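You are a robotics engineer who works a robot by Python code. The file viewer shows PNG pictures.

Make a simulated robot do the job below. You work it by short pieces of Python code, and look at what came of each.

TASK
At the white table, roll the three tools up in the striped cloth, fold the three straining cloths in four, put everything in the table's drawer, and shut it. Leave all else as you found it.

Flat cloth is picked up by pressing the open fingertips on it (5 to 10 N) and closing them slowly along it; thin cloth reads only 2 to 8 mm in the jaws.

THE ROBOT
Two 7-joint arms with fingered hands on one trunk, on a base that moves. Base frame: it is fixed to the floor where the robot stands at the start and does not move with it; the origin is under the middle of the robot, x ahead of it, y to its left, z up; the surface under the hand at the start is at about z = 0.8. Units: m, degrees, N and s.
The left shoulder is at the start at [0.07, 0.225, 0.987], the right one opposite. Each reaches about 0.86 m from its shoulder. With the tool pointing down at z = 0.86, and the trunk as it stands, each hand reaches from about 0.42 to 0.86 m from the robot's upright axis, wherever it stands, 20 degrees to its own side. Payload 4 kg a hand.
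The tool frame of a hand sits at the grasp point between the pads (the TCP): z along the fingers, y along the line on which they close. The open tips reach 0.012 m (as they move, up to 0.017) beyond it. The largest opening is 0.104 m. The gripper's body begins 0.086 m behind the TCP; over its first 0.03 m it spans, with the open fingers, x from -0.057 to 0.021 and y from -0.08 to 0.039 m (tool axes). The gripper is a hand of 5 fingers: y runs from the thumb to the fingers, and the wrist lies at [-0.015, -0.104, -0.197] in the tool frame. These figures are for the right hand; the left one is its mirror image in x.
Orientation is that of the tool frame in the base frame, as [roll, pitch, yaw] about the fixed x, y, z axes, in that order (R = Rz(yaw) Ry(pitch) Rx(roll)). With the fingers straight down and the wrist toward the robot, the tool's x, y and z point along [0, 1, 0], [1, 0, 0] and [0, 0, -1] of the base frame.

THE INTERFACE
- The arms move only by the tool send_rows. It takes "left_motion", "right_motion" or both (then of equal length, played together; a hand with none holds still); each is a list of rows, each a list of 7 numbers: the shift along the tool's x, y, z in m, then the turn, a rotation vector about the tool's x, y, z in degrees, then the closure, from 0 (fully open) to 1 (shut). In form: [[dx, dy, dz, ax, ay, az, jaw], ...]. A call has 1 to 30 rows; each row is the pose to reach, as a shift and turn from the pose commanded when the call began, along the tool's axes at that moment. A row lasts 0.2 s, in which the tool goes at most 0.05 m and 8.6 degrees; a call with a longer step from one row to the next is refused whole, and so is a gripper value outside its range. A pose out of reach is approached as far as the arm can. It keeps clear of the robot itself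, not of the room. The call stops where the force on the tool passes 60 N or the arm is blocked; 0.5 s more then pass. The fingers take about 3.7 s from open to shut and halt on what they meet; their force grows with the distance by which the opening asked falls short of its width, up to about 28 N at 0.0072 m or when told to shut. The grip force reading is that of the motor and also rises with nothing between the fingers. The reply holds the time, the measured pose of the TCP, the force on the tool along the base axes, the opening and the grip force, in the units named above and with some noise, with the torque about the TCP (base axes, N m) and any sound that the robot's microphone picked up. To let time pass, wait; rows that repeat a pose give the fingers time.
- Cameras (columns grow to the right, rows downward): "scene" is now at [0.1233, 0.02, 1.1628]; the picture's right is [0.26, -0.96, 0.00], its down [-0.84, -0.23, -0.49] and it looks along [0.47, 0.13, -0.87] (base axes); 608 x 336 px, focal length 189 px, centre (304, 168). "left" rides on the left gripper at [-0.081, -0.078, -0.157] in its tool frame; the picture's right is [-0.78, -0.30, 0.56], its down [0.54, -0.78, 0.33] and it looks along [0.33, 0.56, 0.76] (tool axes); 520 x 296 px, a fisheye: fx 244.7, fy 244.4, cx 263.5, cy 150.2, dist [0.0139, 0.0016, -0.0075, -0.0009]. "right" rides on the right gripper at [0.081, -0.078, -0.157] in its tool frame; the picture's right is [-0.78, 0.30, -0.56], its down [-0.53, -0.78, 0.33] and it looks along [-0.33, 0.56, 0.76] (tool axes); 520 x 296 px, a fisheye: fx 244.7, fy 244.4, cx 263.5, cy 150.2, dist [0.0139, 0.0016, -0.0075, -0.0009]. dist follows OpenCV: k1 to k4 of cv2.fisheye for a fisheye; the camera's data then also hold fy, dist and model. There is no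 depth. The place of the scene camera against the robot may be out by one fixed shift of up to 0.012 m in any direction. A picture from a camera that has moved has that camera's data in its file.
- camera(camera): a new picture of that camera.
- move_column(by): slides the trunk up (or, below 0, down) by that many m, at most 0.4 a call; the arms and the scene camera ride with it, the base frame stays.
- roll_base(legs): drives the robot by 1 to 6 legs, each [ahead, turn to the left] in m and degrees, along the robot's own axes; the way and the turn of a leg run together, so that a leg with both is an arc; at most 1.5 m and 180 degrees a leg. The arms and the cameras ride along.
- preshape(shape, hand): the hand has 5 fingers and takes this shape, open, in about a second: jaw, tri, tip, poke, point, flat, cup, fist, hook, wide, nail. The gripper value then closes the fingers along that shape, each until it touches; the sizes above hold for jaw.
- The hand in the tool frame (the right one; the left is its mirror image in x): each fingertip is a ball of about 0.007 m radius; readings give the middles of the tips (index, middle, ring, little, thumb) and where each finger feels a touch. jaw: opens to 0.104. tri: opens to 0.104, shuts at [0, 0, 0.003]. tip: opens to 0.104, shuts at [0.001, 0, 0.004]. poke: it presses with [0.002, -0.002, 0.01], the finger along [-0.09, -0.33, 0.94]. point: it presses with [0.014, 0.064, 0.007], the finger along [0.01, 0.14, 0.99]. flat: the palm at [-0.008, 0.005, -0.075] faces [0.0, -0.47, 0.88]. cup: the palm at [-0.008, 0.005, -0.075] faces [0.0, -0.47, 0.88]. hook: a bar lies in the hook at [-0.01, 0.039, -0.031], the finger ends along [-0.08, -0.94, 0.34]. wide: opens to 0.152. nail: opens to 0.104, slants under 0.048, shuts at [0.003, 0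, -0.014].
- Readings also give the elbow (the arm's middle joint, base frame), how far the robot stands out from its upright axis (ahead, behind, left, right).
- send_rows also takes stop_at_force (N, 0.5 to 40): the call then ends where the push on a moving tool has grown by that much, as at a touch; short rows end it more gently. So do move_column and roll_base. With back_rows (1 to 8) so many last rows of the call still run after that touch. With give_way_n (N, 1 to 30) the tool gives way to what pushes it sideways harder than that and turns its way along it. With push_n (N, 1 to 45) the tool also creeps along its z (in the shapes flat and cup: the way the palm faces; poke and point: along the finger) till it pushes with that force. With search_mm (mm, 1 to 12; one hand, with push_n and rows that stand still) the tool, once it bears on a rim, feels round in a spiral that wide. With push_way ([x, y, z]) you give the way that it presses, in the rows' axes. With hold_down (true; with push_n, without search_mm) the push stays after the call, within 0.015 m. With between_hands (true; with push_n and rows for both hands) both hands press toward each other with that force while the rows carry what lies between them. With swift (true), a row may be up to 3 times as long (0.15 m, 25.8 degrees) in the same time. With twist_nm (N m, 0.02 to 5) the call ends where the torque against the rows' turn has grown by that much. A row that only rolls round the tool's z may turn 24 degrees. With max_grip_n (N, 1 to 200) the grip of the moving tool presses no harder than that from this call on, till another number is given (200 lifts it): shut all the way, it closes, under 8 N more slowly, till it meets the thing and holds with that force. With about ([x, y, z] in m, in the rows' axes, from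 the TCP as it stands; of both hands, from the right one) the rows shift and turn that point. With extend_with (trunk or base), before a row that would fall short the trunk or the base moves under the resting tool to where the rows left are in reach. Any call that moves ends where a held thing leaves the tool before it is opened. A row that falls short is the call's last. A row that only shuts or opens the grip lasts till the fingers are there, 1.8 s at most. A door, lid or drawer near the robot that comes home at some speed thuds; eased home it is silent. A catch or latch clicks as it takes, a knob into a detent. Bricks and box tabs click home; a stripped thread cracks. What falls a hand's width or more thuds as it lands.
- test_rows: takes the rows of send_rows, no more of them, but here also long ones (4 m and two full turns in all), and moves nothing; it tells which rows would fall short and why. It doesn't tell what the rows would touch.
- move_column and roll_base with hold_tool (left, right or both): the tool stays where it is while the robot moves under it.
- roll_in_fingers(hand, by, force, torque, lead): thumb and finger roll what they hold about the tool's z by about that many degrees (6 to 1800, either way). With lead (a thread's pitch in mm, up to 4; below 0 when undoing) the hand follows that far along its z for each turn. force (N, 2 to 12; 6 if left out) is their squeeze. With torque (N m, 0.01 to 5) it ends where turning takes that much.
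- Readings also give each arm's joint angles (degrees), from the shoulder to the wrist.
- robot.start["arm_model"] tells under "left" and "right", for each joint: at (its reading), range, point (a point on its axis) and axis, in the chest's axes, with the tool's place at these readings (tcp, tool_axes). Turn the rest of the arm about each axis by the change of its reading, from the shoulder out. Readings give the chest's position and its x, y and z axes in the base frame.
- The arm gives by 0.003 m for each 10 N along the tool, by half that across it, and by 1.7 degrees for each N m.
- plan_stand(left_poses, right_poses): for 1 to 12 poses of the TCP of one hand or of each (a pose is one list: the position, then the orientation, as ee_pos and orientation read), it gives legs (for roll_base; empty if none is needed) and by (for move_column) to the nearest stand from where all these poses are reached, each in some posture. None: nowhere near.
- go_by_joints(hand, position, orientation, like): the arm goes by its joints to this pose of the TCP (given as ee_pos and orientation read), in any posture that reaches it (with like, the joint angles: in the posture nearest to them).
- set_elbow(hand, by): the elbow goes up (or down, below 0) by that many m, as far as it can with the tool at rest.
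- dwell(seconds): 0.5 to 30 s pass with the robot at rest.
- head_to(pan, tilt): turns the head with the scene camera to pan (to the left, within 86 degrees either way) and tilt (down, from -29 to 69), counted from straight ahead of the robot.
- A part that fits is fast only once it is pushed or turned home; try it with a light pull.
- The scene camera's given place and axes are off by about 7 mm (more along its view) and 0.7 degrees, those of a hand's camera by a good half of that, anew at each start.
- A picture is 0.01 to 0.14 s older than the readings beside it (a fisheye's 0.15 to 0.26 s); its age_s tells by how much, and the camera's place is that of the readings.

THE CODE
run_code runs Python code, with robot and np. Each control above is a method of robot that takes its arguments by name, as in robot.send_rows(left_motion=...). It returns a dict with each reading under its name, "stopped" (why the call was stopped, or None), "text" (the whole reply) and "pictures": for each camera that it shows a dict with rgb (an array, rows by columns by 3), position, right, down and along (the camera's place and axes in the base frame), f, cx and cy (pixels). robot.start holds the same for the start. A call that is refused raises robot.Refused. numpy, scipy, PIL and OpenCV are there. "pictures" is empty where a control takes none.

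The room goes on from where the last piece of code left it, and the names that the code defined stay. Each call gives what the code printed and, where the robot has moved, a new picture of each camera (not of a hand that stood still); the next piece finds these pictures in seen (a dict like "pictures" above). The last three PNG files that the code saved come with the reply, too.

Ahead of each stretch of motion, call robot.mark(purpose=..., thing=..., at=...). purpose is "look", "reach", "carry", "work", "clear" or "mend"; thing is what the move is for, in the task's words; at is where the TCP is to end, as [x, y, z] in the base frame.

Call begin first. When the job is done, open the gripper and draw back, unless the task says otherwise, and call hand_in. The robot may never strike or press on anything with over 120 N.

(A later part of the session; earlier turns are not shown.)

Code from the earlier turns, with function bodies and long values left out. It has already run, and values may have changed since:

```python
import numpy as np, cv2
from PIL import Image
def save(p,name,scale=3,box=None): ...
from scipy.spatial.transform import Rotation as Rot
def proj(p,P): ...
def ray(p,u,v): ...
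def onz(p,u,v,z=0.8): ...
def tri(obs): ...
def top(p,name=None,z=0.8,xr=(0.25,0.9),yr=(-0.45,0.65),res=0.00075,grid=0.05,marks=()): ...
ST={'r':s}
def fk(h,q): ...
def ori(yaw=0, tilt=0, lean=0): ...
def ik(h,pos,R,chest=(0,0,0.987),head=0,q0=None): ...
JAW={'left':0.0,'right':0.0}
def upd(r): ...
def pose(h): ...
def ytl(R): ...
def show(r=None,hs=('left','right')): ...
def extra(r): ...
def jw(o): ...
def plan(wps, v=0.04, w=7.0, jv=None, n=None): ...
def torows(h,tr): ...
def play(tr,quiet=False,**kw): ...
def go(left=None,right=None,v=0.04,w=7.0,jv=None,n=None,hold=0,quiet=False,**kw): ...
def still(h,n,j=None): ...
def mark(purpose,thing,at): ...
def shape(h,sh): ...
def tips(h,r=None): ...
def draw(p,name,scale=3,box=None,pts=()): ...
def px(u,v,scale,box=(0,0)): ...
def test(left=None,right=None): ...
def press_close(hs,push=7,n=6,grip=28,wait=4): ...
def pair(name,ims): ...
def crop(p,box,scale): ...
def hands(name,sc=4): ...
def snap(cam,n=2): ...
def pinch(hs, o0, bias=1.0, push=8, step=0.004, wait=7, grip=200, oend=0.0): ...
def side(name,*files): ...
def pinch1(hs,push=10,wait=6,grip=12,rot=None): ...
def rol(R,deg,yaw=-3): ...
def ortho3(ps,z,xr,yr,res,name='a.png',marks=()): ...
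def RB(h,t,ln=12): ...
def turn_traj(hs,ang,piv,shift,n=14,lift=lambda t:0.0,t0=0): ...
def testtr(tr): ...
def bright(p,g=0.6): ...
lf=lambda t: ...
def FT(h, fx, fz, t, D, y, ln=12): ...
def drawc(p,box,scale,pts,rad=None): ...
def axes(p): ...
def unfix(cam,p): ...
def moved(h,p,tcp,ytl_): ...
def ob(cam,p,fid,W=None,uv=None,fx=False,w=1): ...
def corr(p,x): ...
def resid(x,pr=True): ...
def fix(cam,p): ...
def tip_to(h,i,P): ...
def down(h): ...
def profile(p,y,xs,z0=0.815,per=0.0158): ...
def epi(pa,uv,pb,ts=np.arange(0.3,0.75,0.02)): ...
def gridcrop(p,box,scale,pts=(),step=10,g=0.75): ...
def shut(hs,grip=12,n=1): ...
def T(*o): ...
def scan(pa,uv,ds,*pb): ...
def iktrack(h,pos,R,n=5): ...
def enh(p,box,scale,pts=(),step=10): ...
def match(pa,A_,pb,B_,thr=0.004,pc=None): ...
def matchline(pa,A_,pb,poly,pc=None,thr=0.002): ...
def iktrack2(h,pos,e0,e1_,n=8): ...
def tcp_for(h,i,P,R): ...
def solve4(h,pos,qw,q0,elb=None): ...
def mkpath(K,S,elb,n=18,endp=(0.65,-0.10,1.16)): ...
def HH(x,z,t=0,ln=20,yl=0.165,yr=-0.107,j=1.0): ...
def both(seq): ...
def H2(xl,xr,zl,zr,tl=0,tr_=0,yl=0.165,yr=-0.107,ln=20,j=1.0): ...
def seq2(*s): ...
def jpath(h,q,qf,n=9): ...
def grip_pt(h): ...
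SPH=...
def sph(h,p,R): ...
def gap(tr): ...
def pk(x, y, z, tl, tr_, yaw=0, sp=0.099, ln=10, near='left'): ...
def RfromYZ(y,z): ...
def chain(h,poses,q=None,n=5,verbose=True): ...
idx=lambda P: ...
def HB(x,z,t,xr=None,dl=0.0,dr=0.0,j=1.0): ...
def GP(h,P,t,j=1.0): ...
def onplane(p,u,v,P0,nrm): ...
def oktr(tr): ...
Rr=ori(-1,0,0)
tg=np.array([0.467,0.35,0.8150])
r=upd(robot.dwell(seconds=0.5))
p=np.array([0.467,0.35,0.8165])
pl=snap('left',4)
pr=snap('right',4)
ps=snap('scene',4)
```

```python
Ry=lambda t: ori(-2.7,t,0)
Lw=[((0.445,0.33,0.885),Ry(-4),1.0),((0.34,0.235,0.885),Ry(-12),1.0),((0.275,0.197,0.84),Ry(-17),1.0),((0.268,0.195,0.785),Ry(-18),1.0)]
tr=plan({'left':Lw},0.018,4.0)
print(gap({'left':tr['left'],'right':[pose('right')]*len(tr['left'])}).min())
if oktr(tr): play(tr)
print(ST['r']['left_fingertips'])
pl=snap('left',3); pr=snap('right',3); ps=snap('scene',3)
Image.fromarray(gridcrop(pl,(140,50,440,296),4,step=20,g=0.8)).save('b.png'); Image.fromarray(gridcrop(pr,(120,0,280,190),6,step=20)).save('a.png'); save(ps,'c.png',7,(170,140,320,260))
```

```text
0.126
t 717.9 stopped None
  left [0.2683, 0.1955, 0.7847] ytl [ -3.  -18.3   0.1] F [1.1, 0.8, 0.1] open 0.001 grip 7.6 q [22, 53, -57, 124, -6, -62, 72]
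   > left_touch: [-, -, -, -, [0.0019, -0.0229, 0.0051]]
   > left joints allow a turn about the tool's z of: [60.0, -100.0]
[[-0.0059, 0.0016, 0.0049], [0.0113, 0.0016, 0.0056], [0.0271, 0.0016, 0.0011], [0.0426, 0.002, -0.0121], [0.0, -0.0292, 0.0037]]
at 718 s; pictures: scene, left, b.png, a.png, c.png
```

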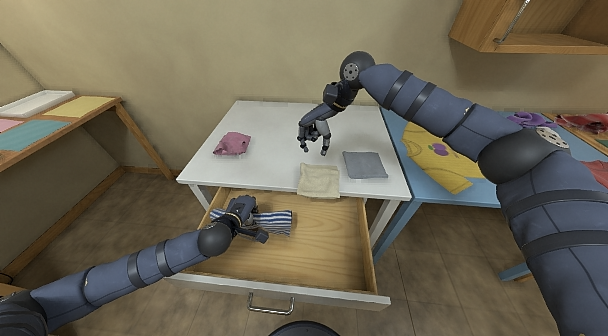

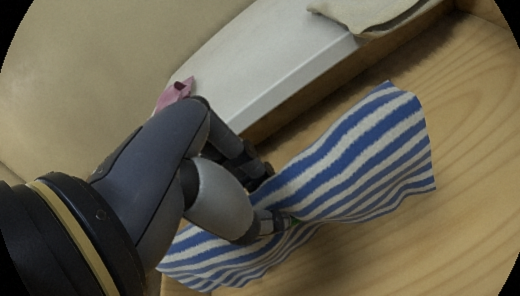

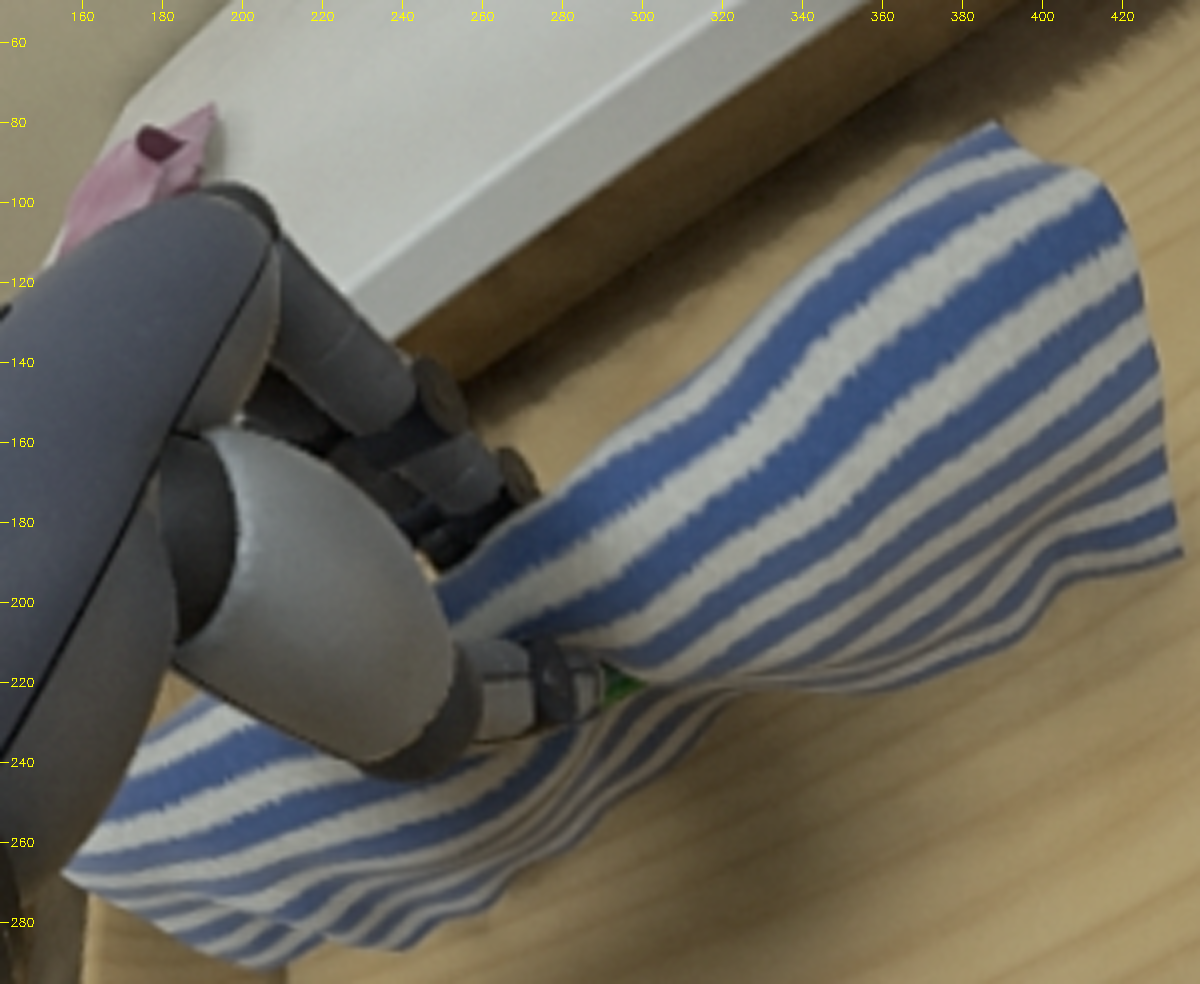

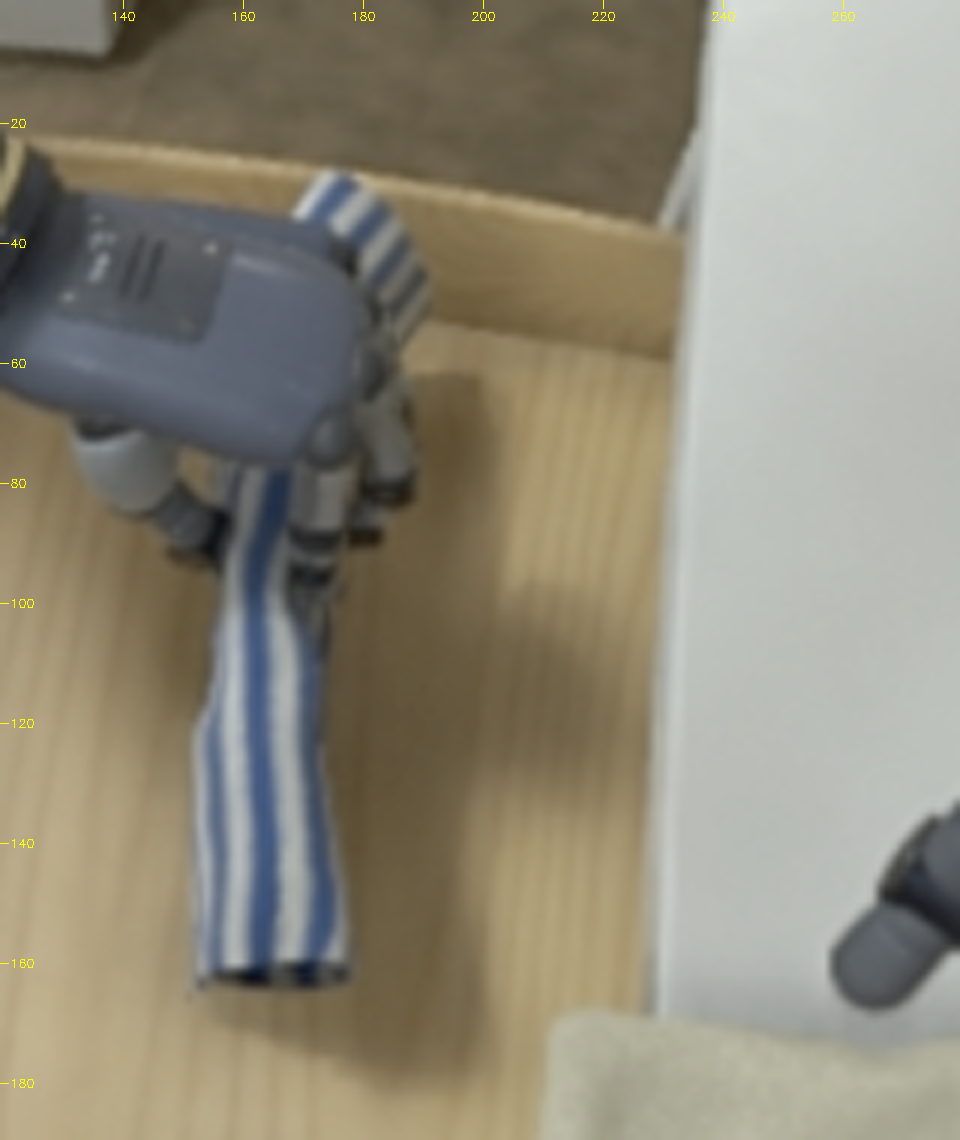

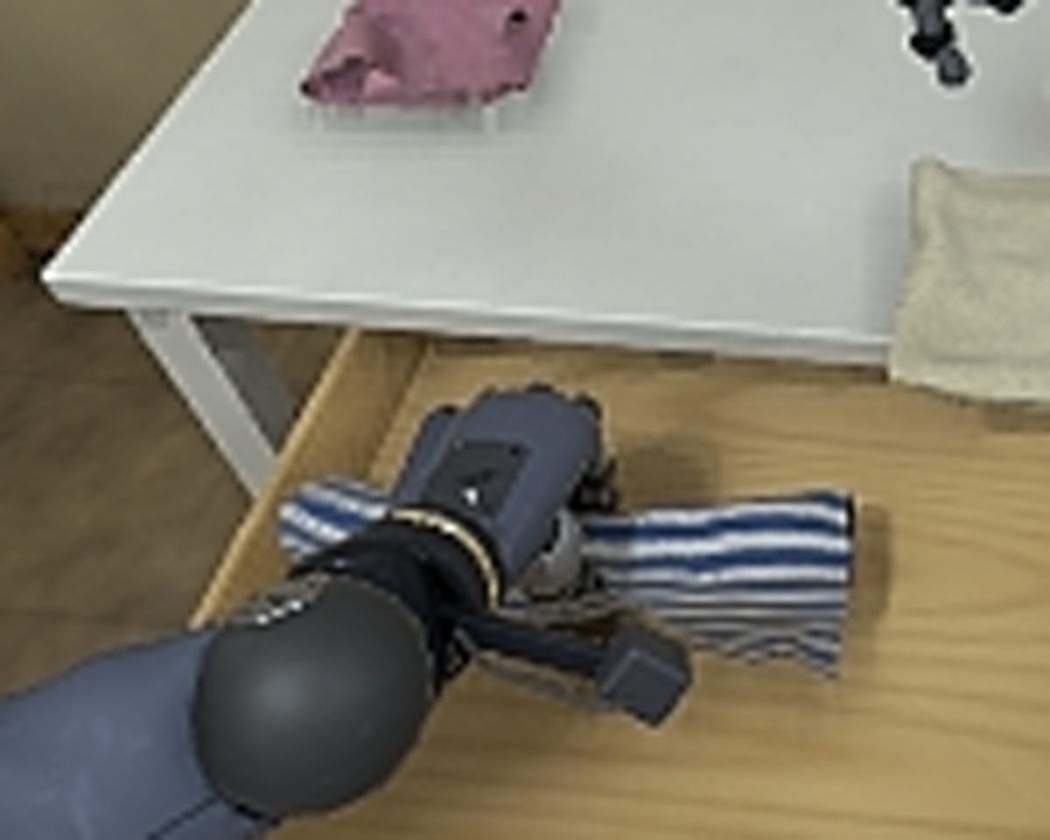

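```python
Lw=[((0.263,0.195,0.762),Ry(-17),1.0),((0.222,0.197,0.729),Ry(-9),1.0),((0.168,0.20,0.7035),Ry(0),1.0)]
tr=plan({'left':Lw},0.012,4.0)
chain('left',[w[:2] for w in Lw])
mark('carry','roll of tools',Lw[-1][0])
if oktr(tr): play(tr,stop_at_force=9)
print(ST['r']['left_elbow'])
pl=snap('left',3); pr=snap('right',3); ps=snap('scene',3)
Image.fromarray(gridcrop(pl,(140,50,440,296),4,step=20,g=0.8)).save('b.png'); Image.fromarray(gridcrop(pr,(60,20,220,210),6,step=20)).save('a.png')
```

```text
[0.263 0.195 0.762] [ -3. -17.  -0.] [ 20.  52. -58. 122.  -7. -61.  72.] 0.0 0.0 elbow [-0.06  0.47  0.96] wrist [0.11 0.22 0.92]
[0.222 0.197 0.729] [-3. -9.  0.] [ 18.  53. -60. 122.  -2. -63.  71.] 0.0 0.0 elbow [-0.07  0.48  0.96] wrist [0.09 0.22 0.91]
[0.168 0.2   0.704] [-3.  0.  0.] [ 16.  55. -62. 125.   3. -65.  71.] 0.0 0.0 elbow [-0.08  0.49  0.96] wrist [0.06 0.22 0.9 ]
t 724.5 stopped None
  left [0.1678, 0.199, 0.705] ytl [-2.6  0.3  0. ] F [4.3, 0.4, 3.2] open 0.001 grip 8.4 q [16, 55, -62, 125, 4, -66, 71]
   > left_touch: [-, -, -, -, [0.0004, -0.0305, 0.0109]]
   > left joints allow a turn about the tool's z of: [270.0, -90.0]
[-0.084, 0.485, 0.964]
at 725 s; pictures: scene, left, b.png, a.png
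```

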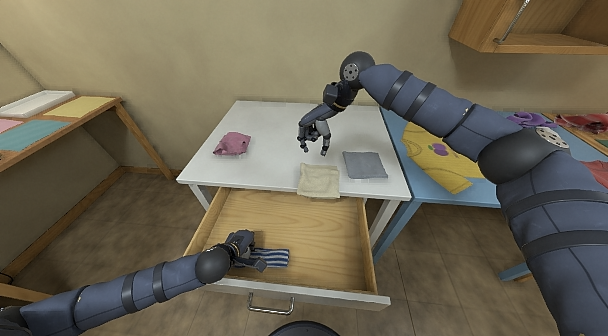

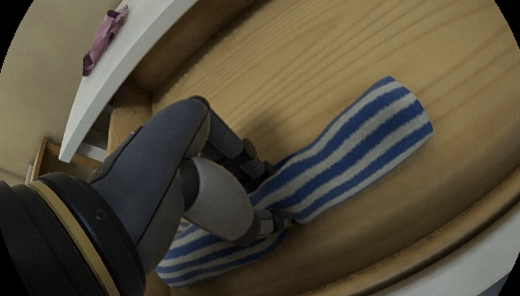

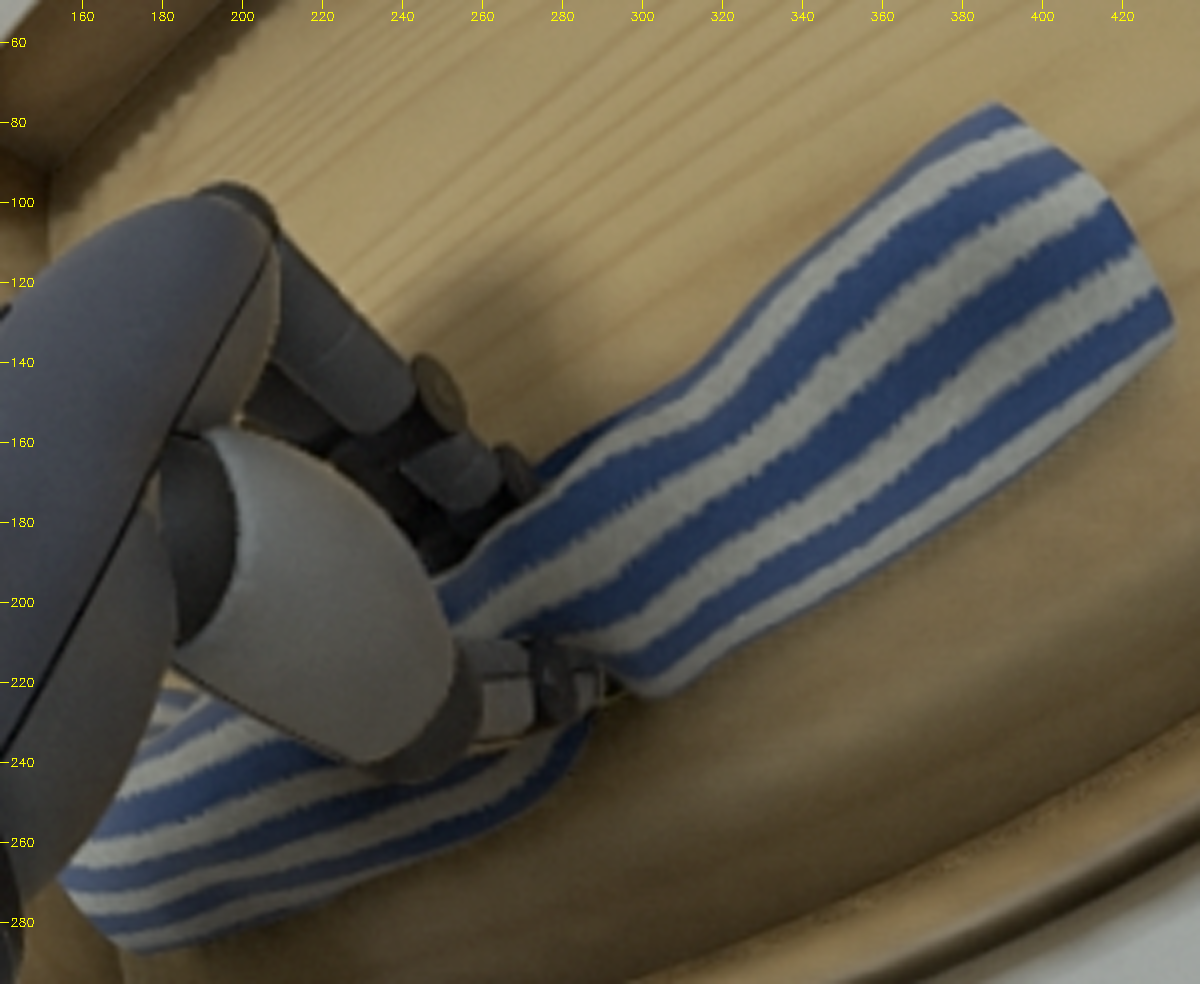

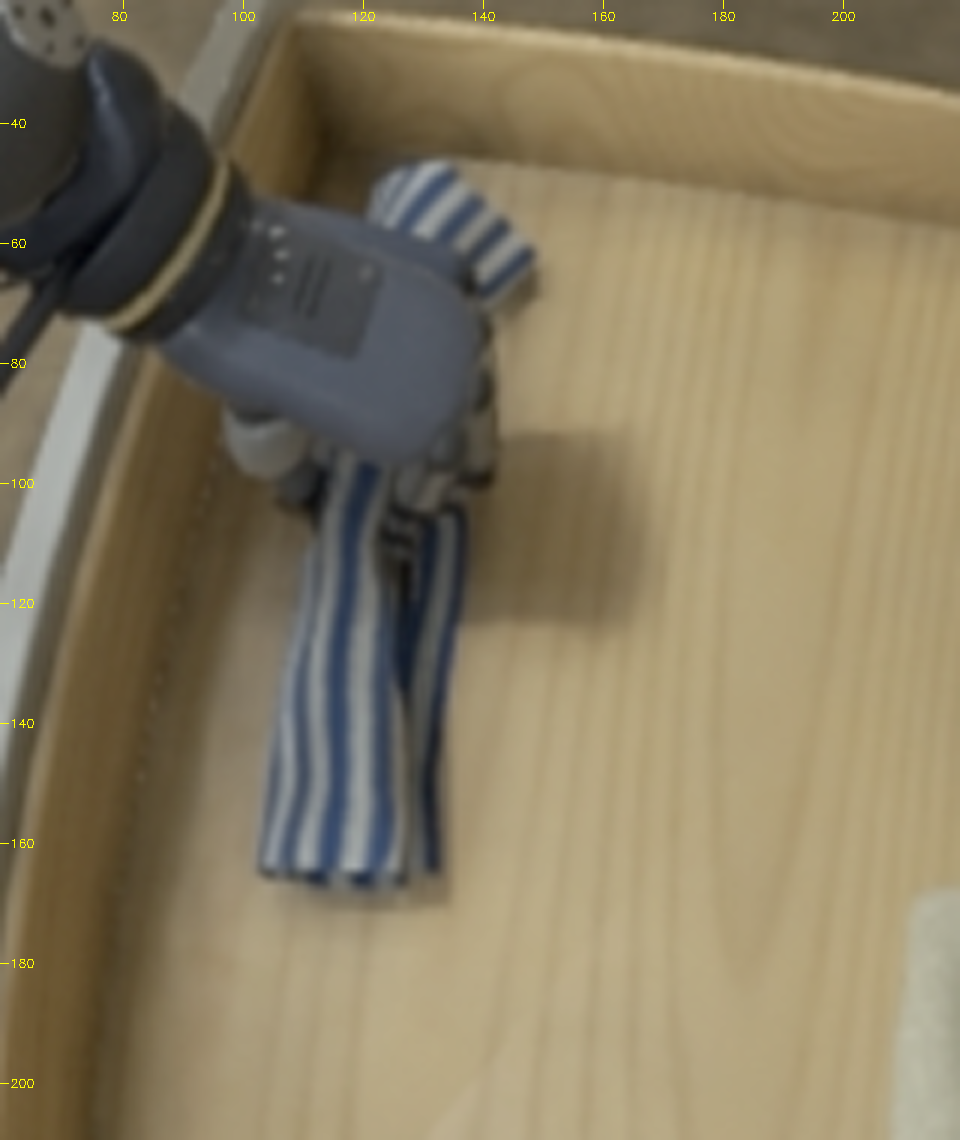

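```python
p,R=pose('left')
mark('clear','roll of tools',(0.21,0.22,0.82))
go(left=[(p+[0.0,0,0.001],R,jw(0.045)),(p+[0,0,0.002],R,jw(0.078))],n=11,quiet=True)
tr=plan({'left':[(p+[0.004,0,0.05],R,jw(0.078)),((0.22,0.235,0.83),Ry(-8),jw(0.07))]},0.018,4.0)
if oktr(tr): play(tr)
pl=snap('left',6); pr=snap('right',6); ps=snap('scene',6)
Image.fromarray(gridcrop(pl,(140,50,440,296),4,step=20,g=0.7)).save('b.png'); Image.fromarray(gridcrop(pr,(60,20,220,210),6,step=20)).save('a.png'); save(ps,'c.png',8,(170,215,320,300))
```

```text
t 732.1 stopped None
  left [0.2198, 0.2359, 0.8304] ytl [-2.6 -8.3 -0. ] F [1.4, 1.9, -0.6] open 0.0719 grip 0.0 q [25, 66, -52, 135, 16, -67, 68]
   > left joints allow a turn about the tool's z of: [250.0, -50.0]
at 732 s; pictures: scene, left, b.png, a.png, c.png
```

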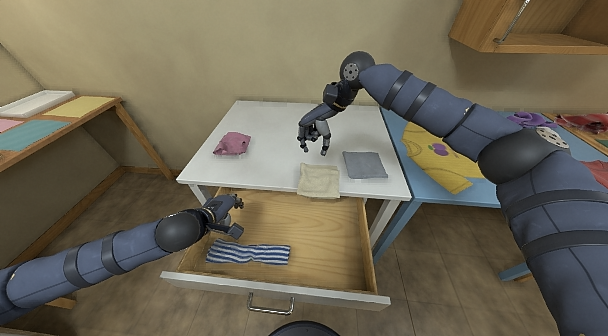

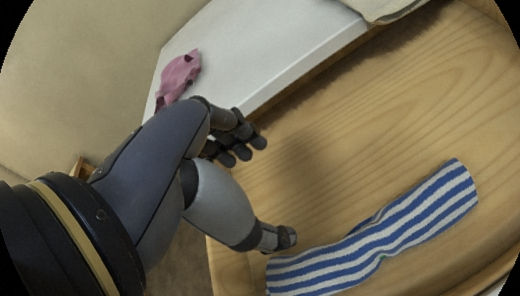

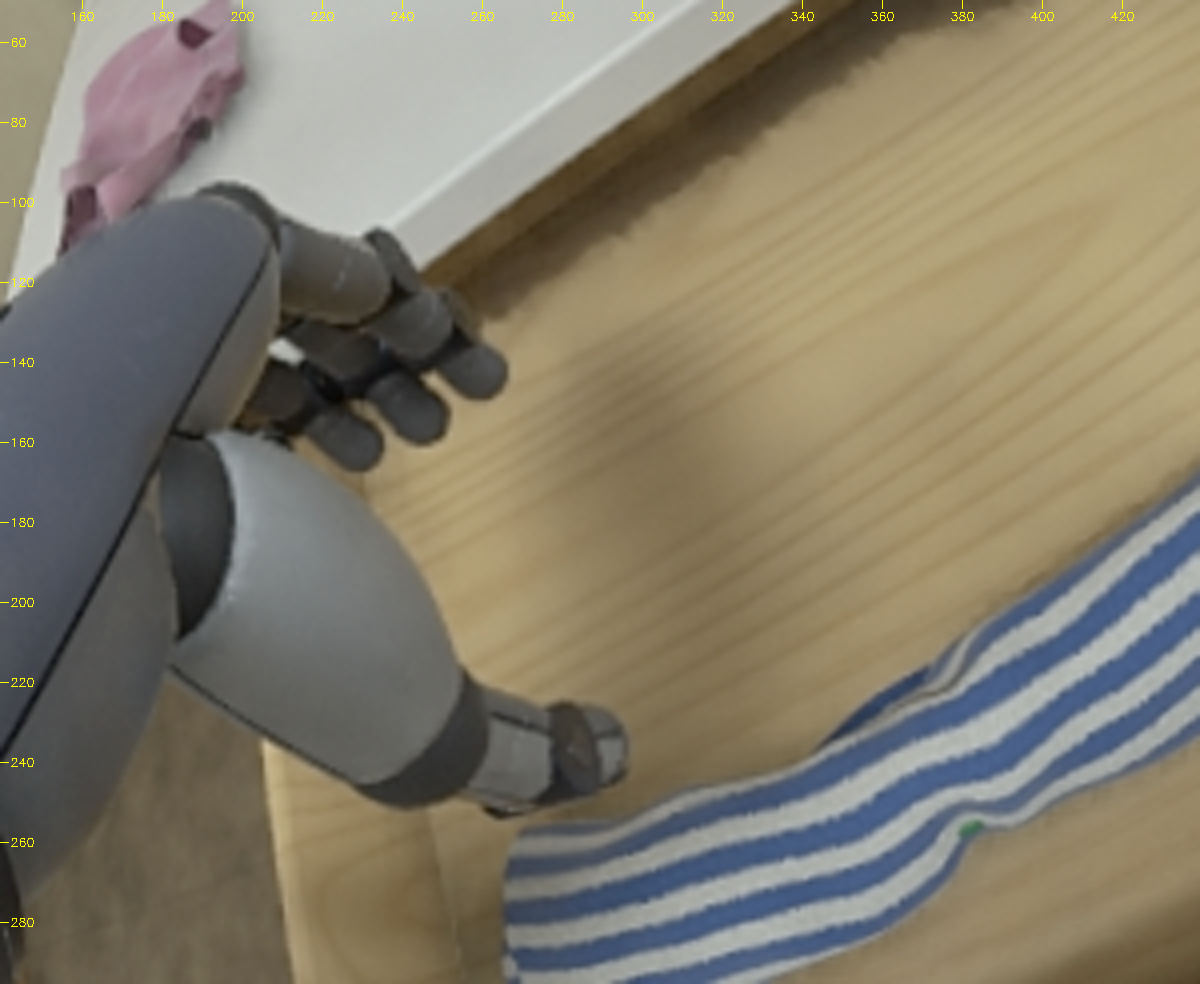

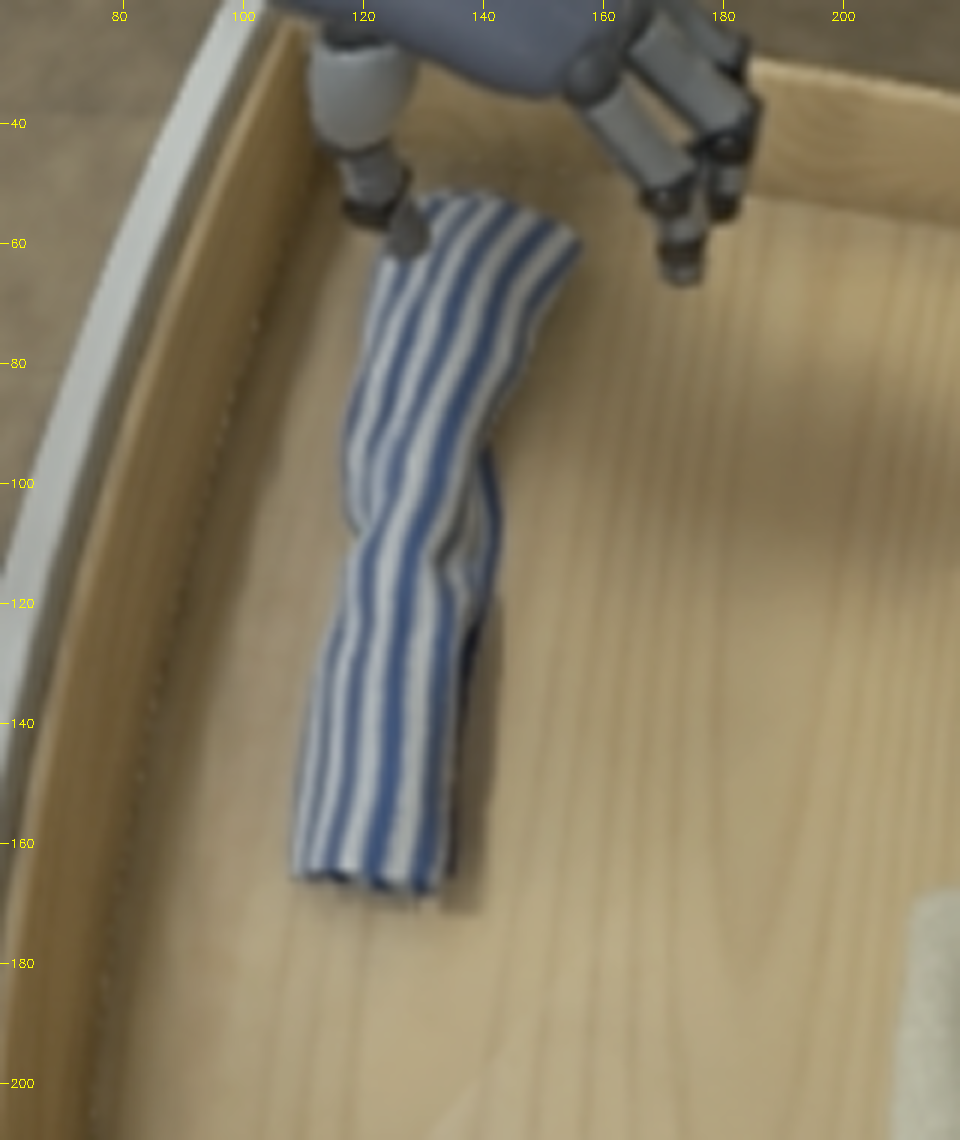

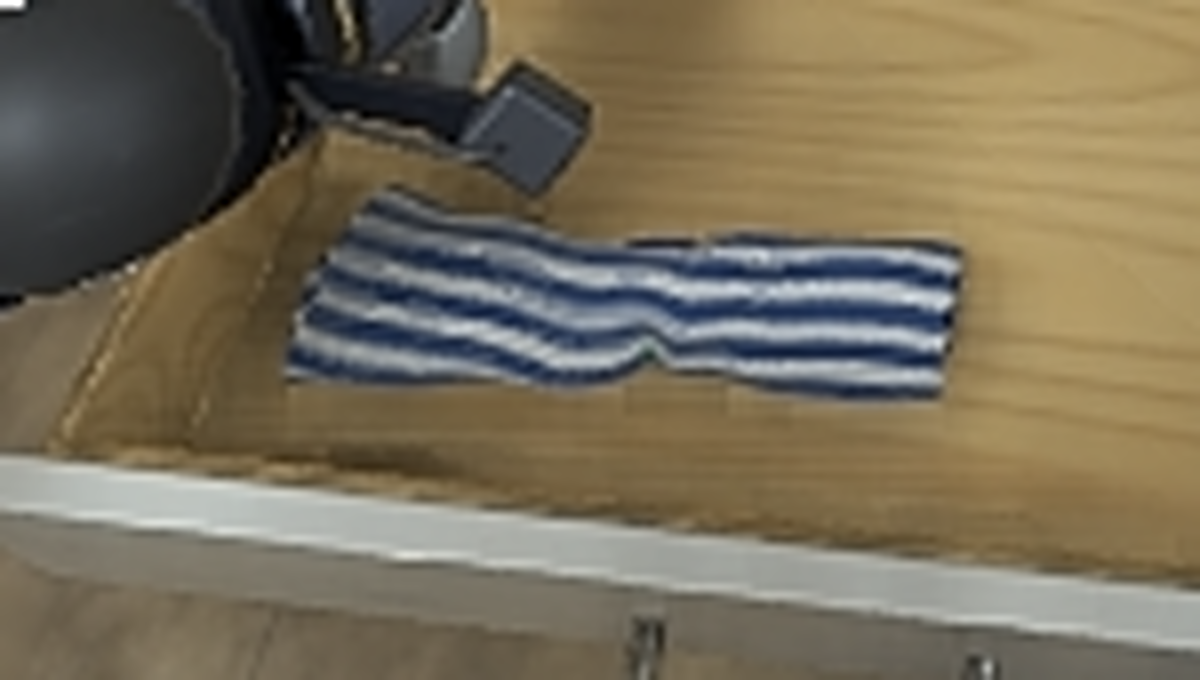

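```python
ortho3([ps,pr],0.70,(0.04,0.42),(-0.22,0.42),0.0008,'a.png')
print(pr['position'],pl['position'])
ortho3([ps,pr],0.808,(0.30,0.62),(-0.33,0.10),0.0006,'b.png')
save(pl,'c.png',2)
```

```text
[ 0.28  -0.026  1.192] [0.111 0.164 0.977]
at 732 s; pictures: a.png, b.png, c.png
```

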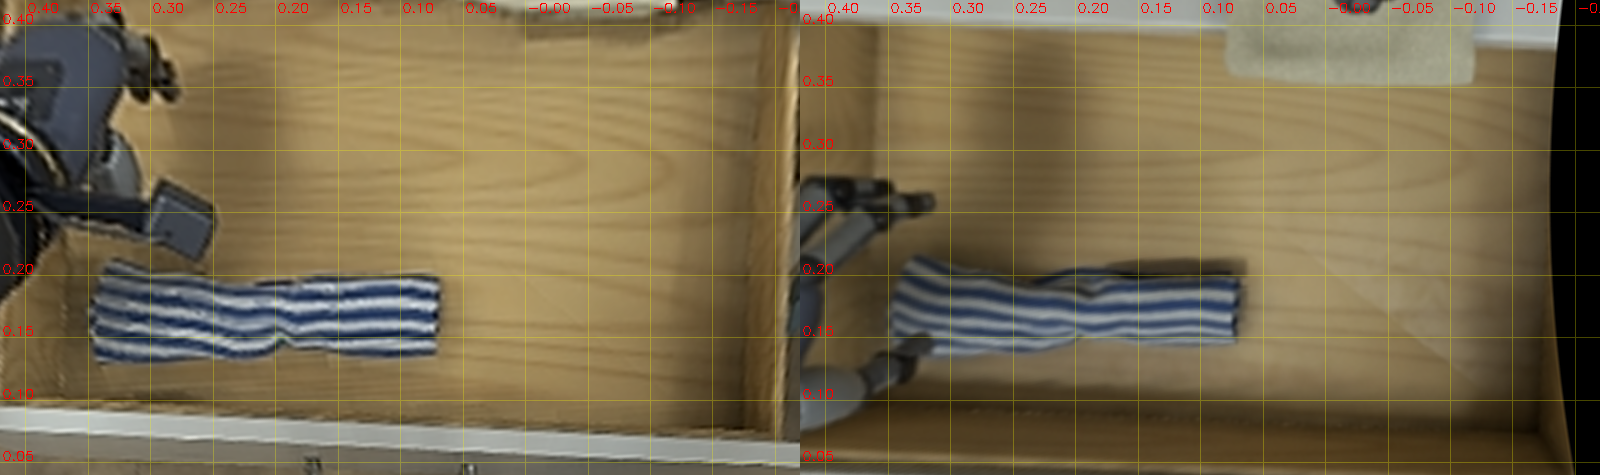

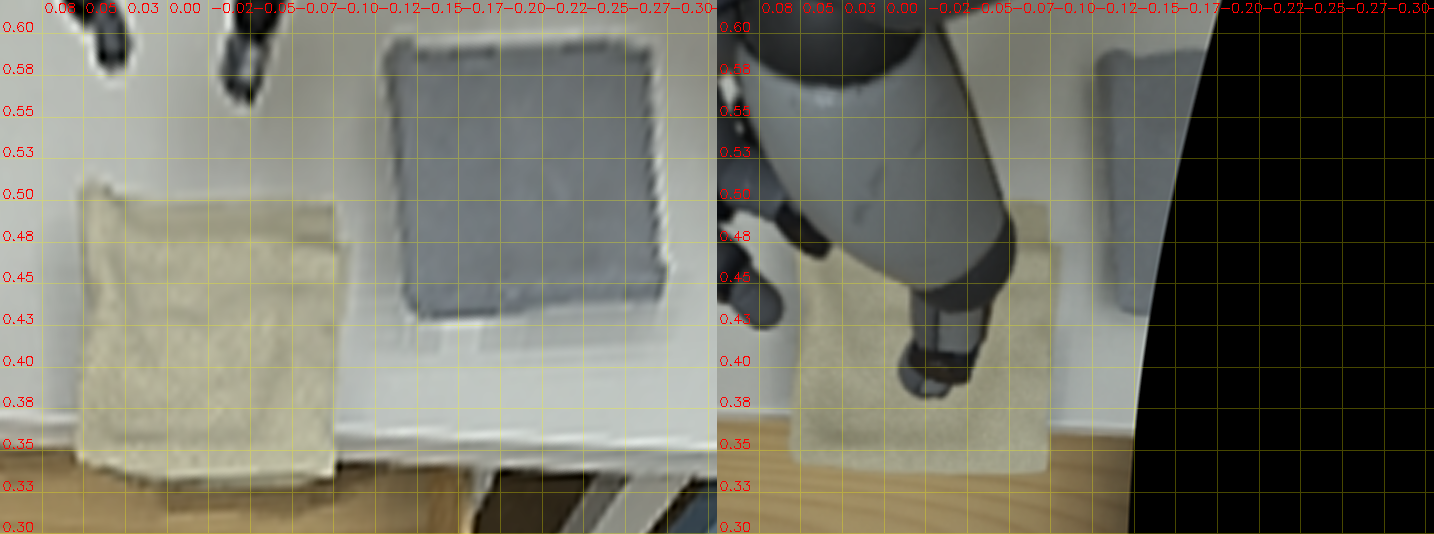

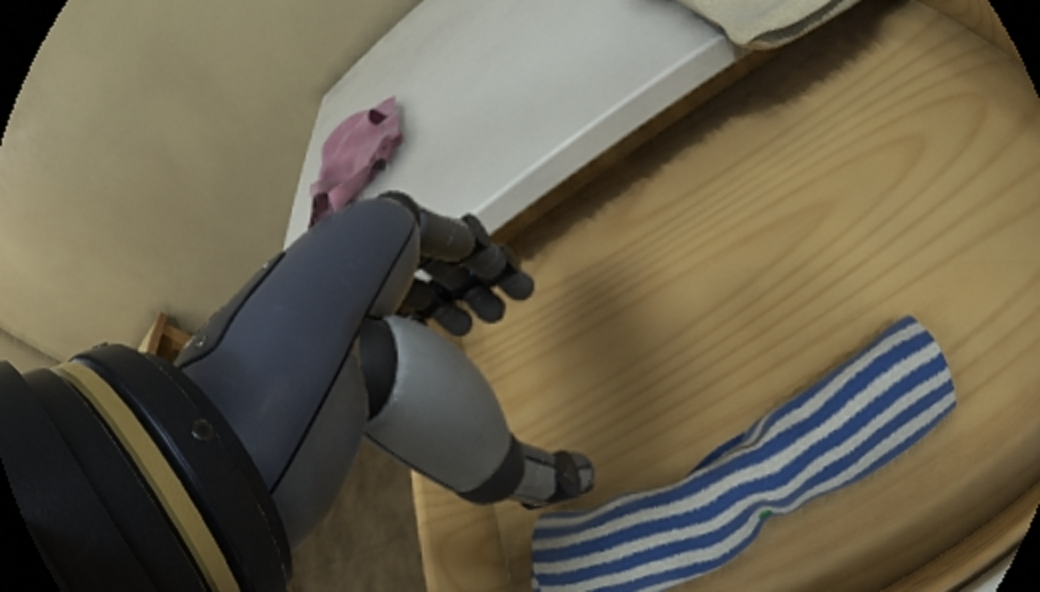

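```python
def PK(xc,yc,z,t,lL=-30,lR=30,sp=0.10,yaw=-2.7,j=1.0):
    Rz=Rot.from_euler('z',yaw,degrees=True); d=Rz.apply([0,sp/2,0]); c=np.array([xc,yc,z]); out=[]
    for s,l in ((1,lL),(-1,lR)):
        R=Rz*rol(ori(0,0,l),t,0); out.append((c+s*d-R.apply([0,0,0.004]),R,j))
    return tuple(out)
print(SPH.round(3))
yb=-0.02
A=[PK(0.285,yb,0.87,-35,sp=0.17,j=jw(0.045)),PK(0.305,yb,0.812,-48,j=jw(0.044))]
tr=plan(seq2(*A),0.025,6.5); print(len(tr['left']),gap(tr),oktr(tr))
full=A+[PK(0.357,yb,0.811,-48),PK(0.345,yb+0.005,0.87,-30),PK(0.335,yb+0.03,0.955,-8),PK(0.35,0.085,0.90,0),PK(0.355,0.085,0.83,-3),PK(0.29,0.088,0.76,-15),PK(0.222,0.091,0.703,-22)]
chain('left',[a[0][:2] for a in full]); chain('right',[a[1][:2] for a in full])
test(left=[a[0][:2] for a in full],right=[a[1][:2] for a in full])
```

```text
[[ 0.081 -0.078 -0.157  0.035]
 [ 0.09  -0.09  -0.175  0.035]
 [-0.015 -0.104 -0.197  0.055]
 [-0.018 -0.065 -0.15   0.042]
 [-0.018 -0.03  -0.115  0.042]
 [-0.018  0.005 -0.085  0.04 ]
 [ 0.005  0.05  -0.04   0.013]
 [ 0.002  0.03   0.     0.009]
 [ 0.    -0.055 -0.06   0.02 ]
 [ 0.    -0.03   0.     0.009]
 [-0.038  0.03  -0.06   0.02 ]]
18 [0.234 0.232 0.229 0.222 0.215 0.207 0.199 0.19  0.18  0.17  0.158 0.146 0.133 0.12  0.102 0.078 0.057 0.051] True
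[0.287 0.067 0.873] [ -3. -35. -30.] [ 16.  43. -48. 124. -15. -36.  81.] 0.0 0.0 elbow [-0.07  0.44  0.92] wrist [0.11 0.19 0.95]
[0.305 0.032 0.814] [ -3. -48. -30.] [ -0.  21. -33. 106. -48. -11.  85.] 0.0 0.0 elbow [-0.13  0.33  0.84] wrist [0.12 0.15 0.85]
[0.357 0.032 0.813] [ -3. -48. -30.] [  8.  20. -35.  98. -45. -10.  86.] 0.0 0.0 elbow [-0.09  0.33  0.85] wrist [0.17 0.15 0.84]
[0.346 0.037 0.873] [ -3. -30. -30.] [ 31.  37. -54. 113.  -2. -40.  78.] 0.0 0.0 elbow [0.   0.41 0.93] wrist [0.18 0.16 0.96]
[0.337 0.062 0.958] [ -3.  -8. -30.] [ 53.  42. -54. 116.  42. -63.  70.] 0.0 0.0 elbow [0.06 0.43 1.01] wrist [0.22 0.18 1.11]
[0.352 0.137 0.903] [ -3.   0. -30.] [ 49.  49. -53. 107.  57. -55.  57.] 0.0 0.0 elbow [0.03 0.46 1.02] wrist [0.25 0.25 1.07]
[0.357 0.137 0.833] [ -3.  -3. -30.] [ 42.  48. -55. 102.  49. -44.  55.] 0.0 0.0 elbow [0.02 0.46 0.99] wrist [0.25 0.25 0.99]
[0.292 0.14  0.763] [ -3. -15. -30.] [ 16.  49. -46. 110.  18. -28.  66.] 0.0 0.0 elbow [-0.07  0.46  0.94] wrist [0.15 0.26 0.89]
[0.223 0.143 0.706] [ -3. -22. -30.] [ -9.  42. -32. 109.  -4. -15.  66.] 0.0 0.0 elbow [-0.17  0.44  0.9 ] wrist [0.07 0.26 0.82]
[ 0.279 -0.107  0.873] [ -3. -35.  30.] [  6.  44. -38. 127. -16. -37.  80.] 0.0 0.0 elbow [-0.11 -0.44  0.91] wrist [ 0.09 -0.21  0.95]
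[ 0.3   -0.072  0.814] [ -3. -48.  30.] [ -6.  20. -27. 109. -48. -11.  82.] 0.0 0.0 elbow [-0.17 -0.33  0.84] wrist [ 0.1  -0.17  0.85]
[ 0.352 -0.072  0.813] [ -3. -48.  30.] [  3.  19. -28. 101. -45. -11.  82.] 0.0 0.0 elbow [-0.12 -0.33  0.84] wrist [ 0.16 -0.17  0.85]
[ 0.341 -0.067  0.873] [ -3. -30.  30.] [ 23.  36. -46. 116.  -4. -43.  74.] 0.0 0.0 elbow [-0.03 -0.41  0.91] wrist [ 0.16 -0.17  0.96]
[ 0.332 -0.042  0.958] [-3. -8. 30.] [ 44.  31. -45. 119.  31. -75.  70.] 0.0 0.0 elbow [ 0.06 -0.38  0.96] wrist [ 0.2  -0.15  1.11]
[0.348 0.033 0.903] [-3.  0. 30.] [ 46.  19. -51. 104.  28. -75.  72.] 0.0 0.0 elbow [ 0.09 -0.32  0.94] wrist [ 0.24 -0.07  1.07]
[0.352 0.033 0.833] [-3. -3. 30.] [ 39.  19. -54. 100.  20. -63.  72.] 0.0 0.0 elbow [ 0.06 -0.32  0.92] wrist [ 0.23 -0.07  0.99]
[0.287 0.036 0.763] [ -3. -15.  30.] [ 21.  22. -58. 106.  -9. -51.  81.] 0.0 0.0 elbow [-0.03 -0.33  0.87] wrist [ 0.14 -0.07  0.89]
[0.218 0.039 0.706] [ -3. -22.  30.] [  5.  21. -58. 104. -37. -42.  92.] 0.0 0.0 elbow [-0.11 -0.33  0.84] wrist [ 0.06 -0.06  0.82]
  every row is in reach
at 732 s; pictures: scene
```

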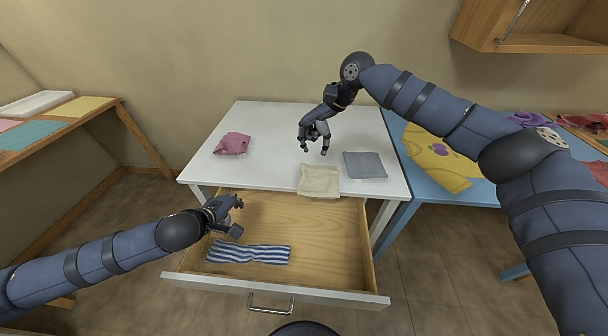

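```python
shape('left','tip')
A=[PK(0.28,yb+0.01,0.885,-30,sp=0.19,j=jw(0.05)),PK(0.305,yb,0.812,-44,j=jw(0.044))]
tr=plan(seq2(*A),0.025,6.5); print(gap(tr).min())
mark('reach','beige straining cloth',PK(0.357,yb,0.811,-44)[0][0])
if oktr(tr): play(tr)
print(ST['r']['left_elbow'],ST['r']['right_elbow']); print(tips('left')[[0,4]].round(3),tips('right')[[0,4]].round(3))
pl=snap('left',6); pr=snap('right',6); ps=snap('scene',4)
pts=[(0.337,0.03,0.81),(0.337,-0.07,0.81),(0.37,0.03,0.8005),(0.366,-0.07,0.8005)]
Image.fromarray(gridcrop(pl,(200,20,520,260),4,step=20,g=0.7,pts=pts)).save('a.png'); Image.fromarray(gridcrop(pr,(0,20,320,260),4,step=20,g=0.7,pts=pts)).save('b.png')
```

```text
0.051
t 737.3 stopped None
  left [0.3048, 0.0316, 0.815] ytl [ -2.5 -44.  -30.5] F [4.0, 1.4, 4.7] open 0.0436 grip 0.0 q [4, 26, -39, 108, -40, -18, 84]
  right [0.3, -0.0723, 0.8139] ytl [ -2.5 -43.9  30.3] F [-0.3, -0.5, -0.5] open 0.0446 grip 0.0 q [14, 40, -56, 111, -56, -35, 114]
   > left joints allow a turn about the tool's z of: [300.0, -70.0]
   > right joints allow a turn about the tool's z of: [120.0, -140.0]
[-0.112, 0.357, 0.856] [-0.074, -0.424, 0.904]
[[0.329 0.029 0.833]
 [0.285 0.032 0.791]] [[ 0.323 -0.072  0.831]
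 [ 0.281 -0.07   0.791]]
at 737 s; pictures: scene, right, left, a.png, b.png
```

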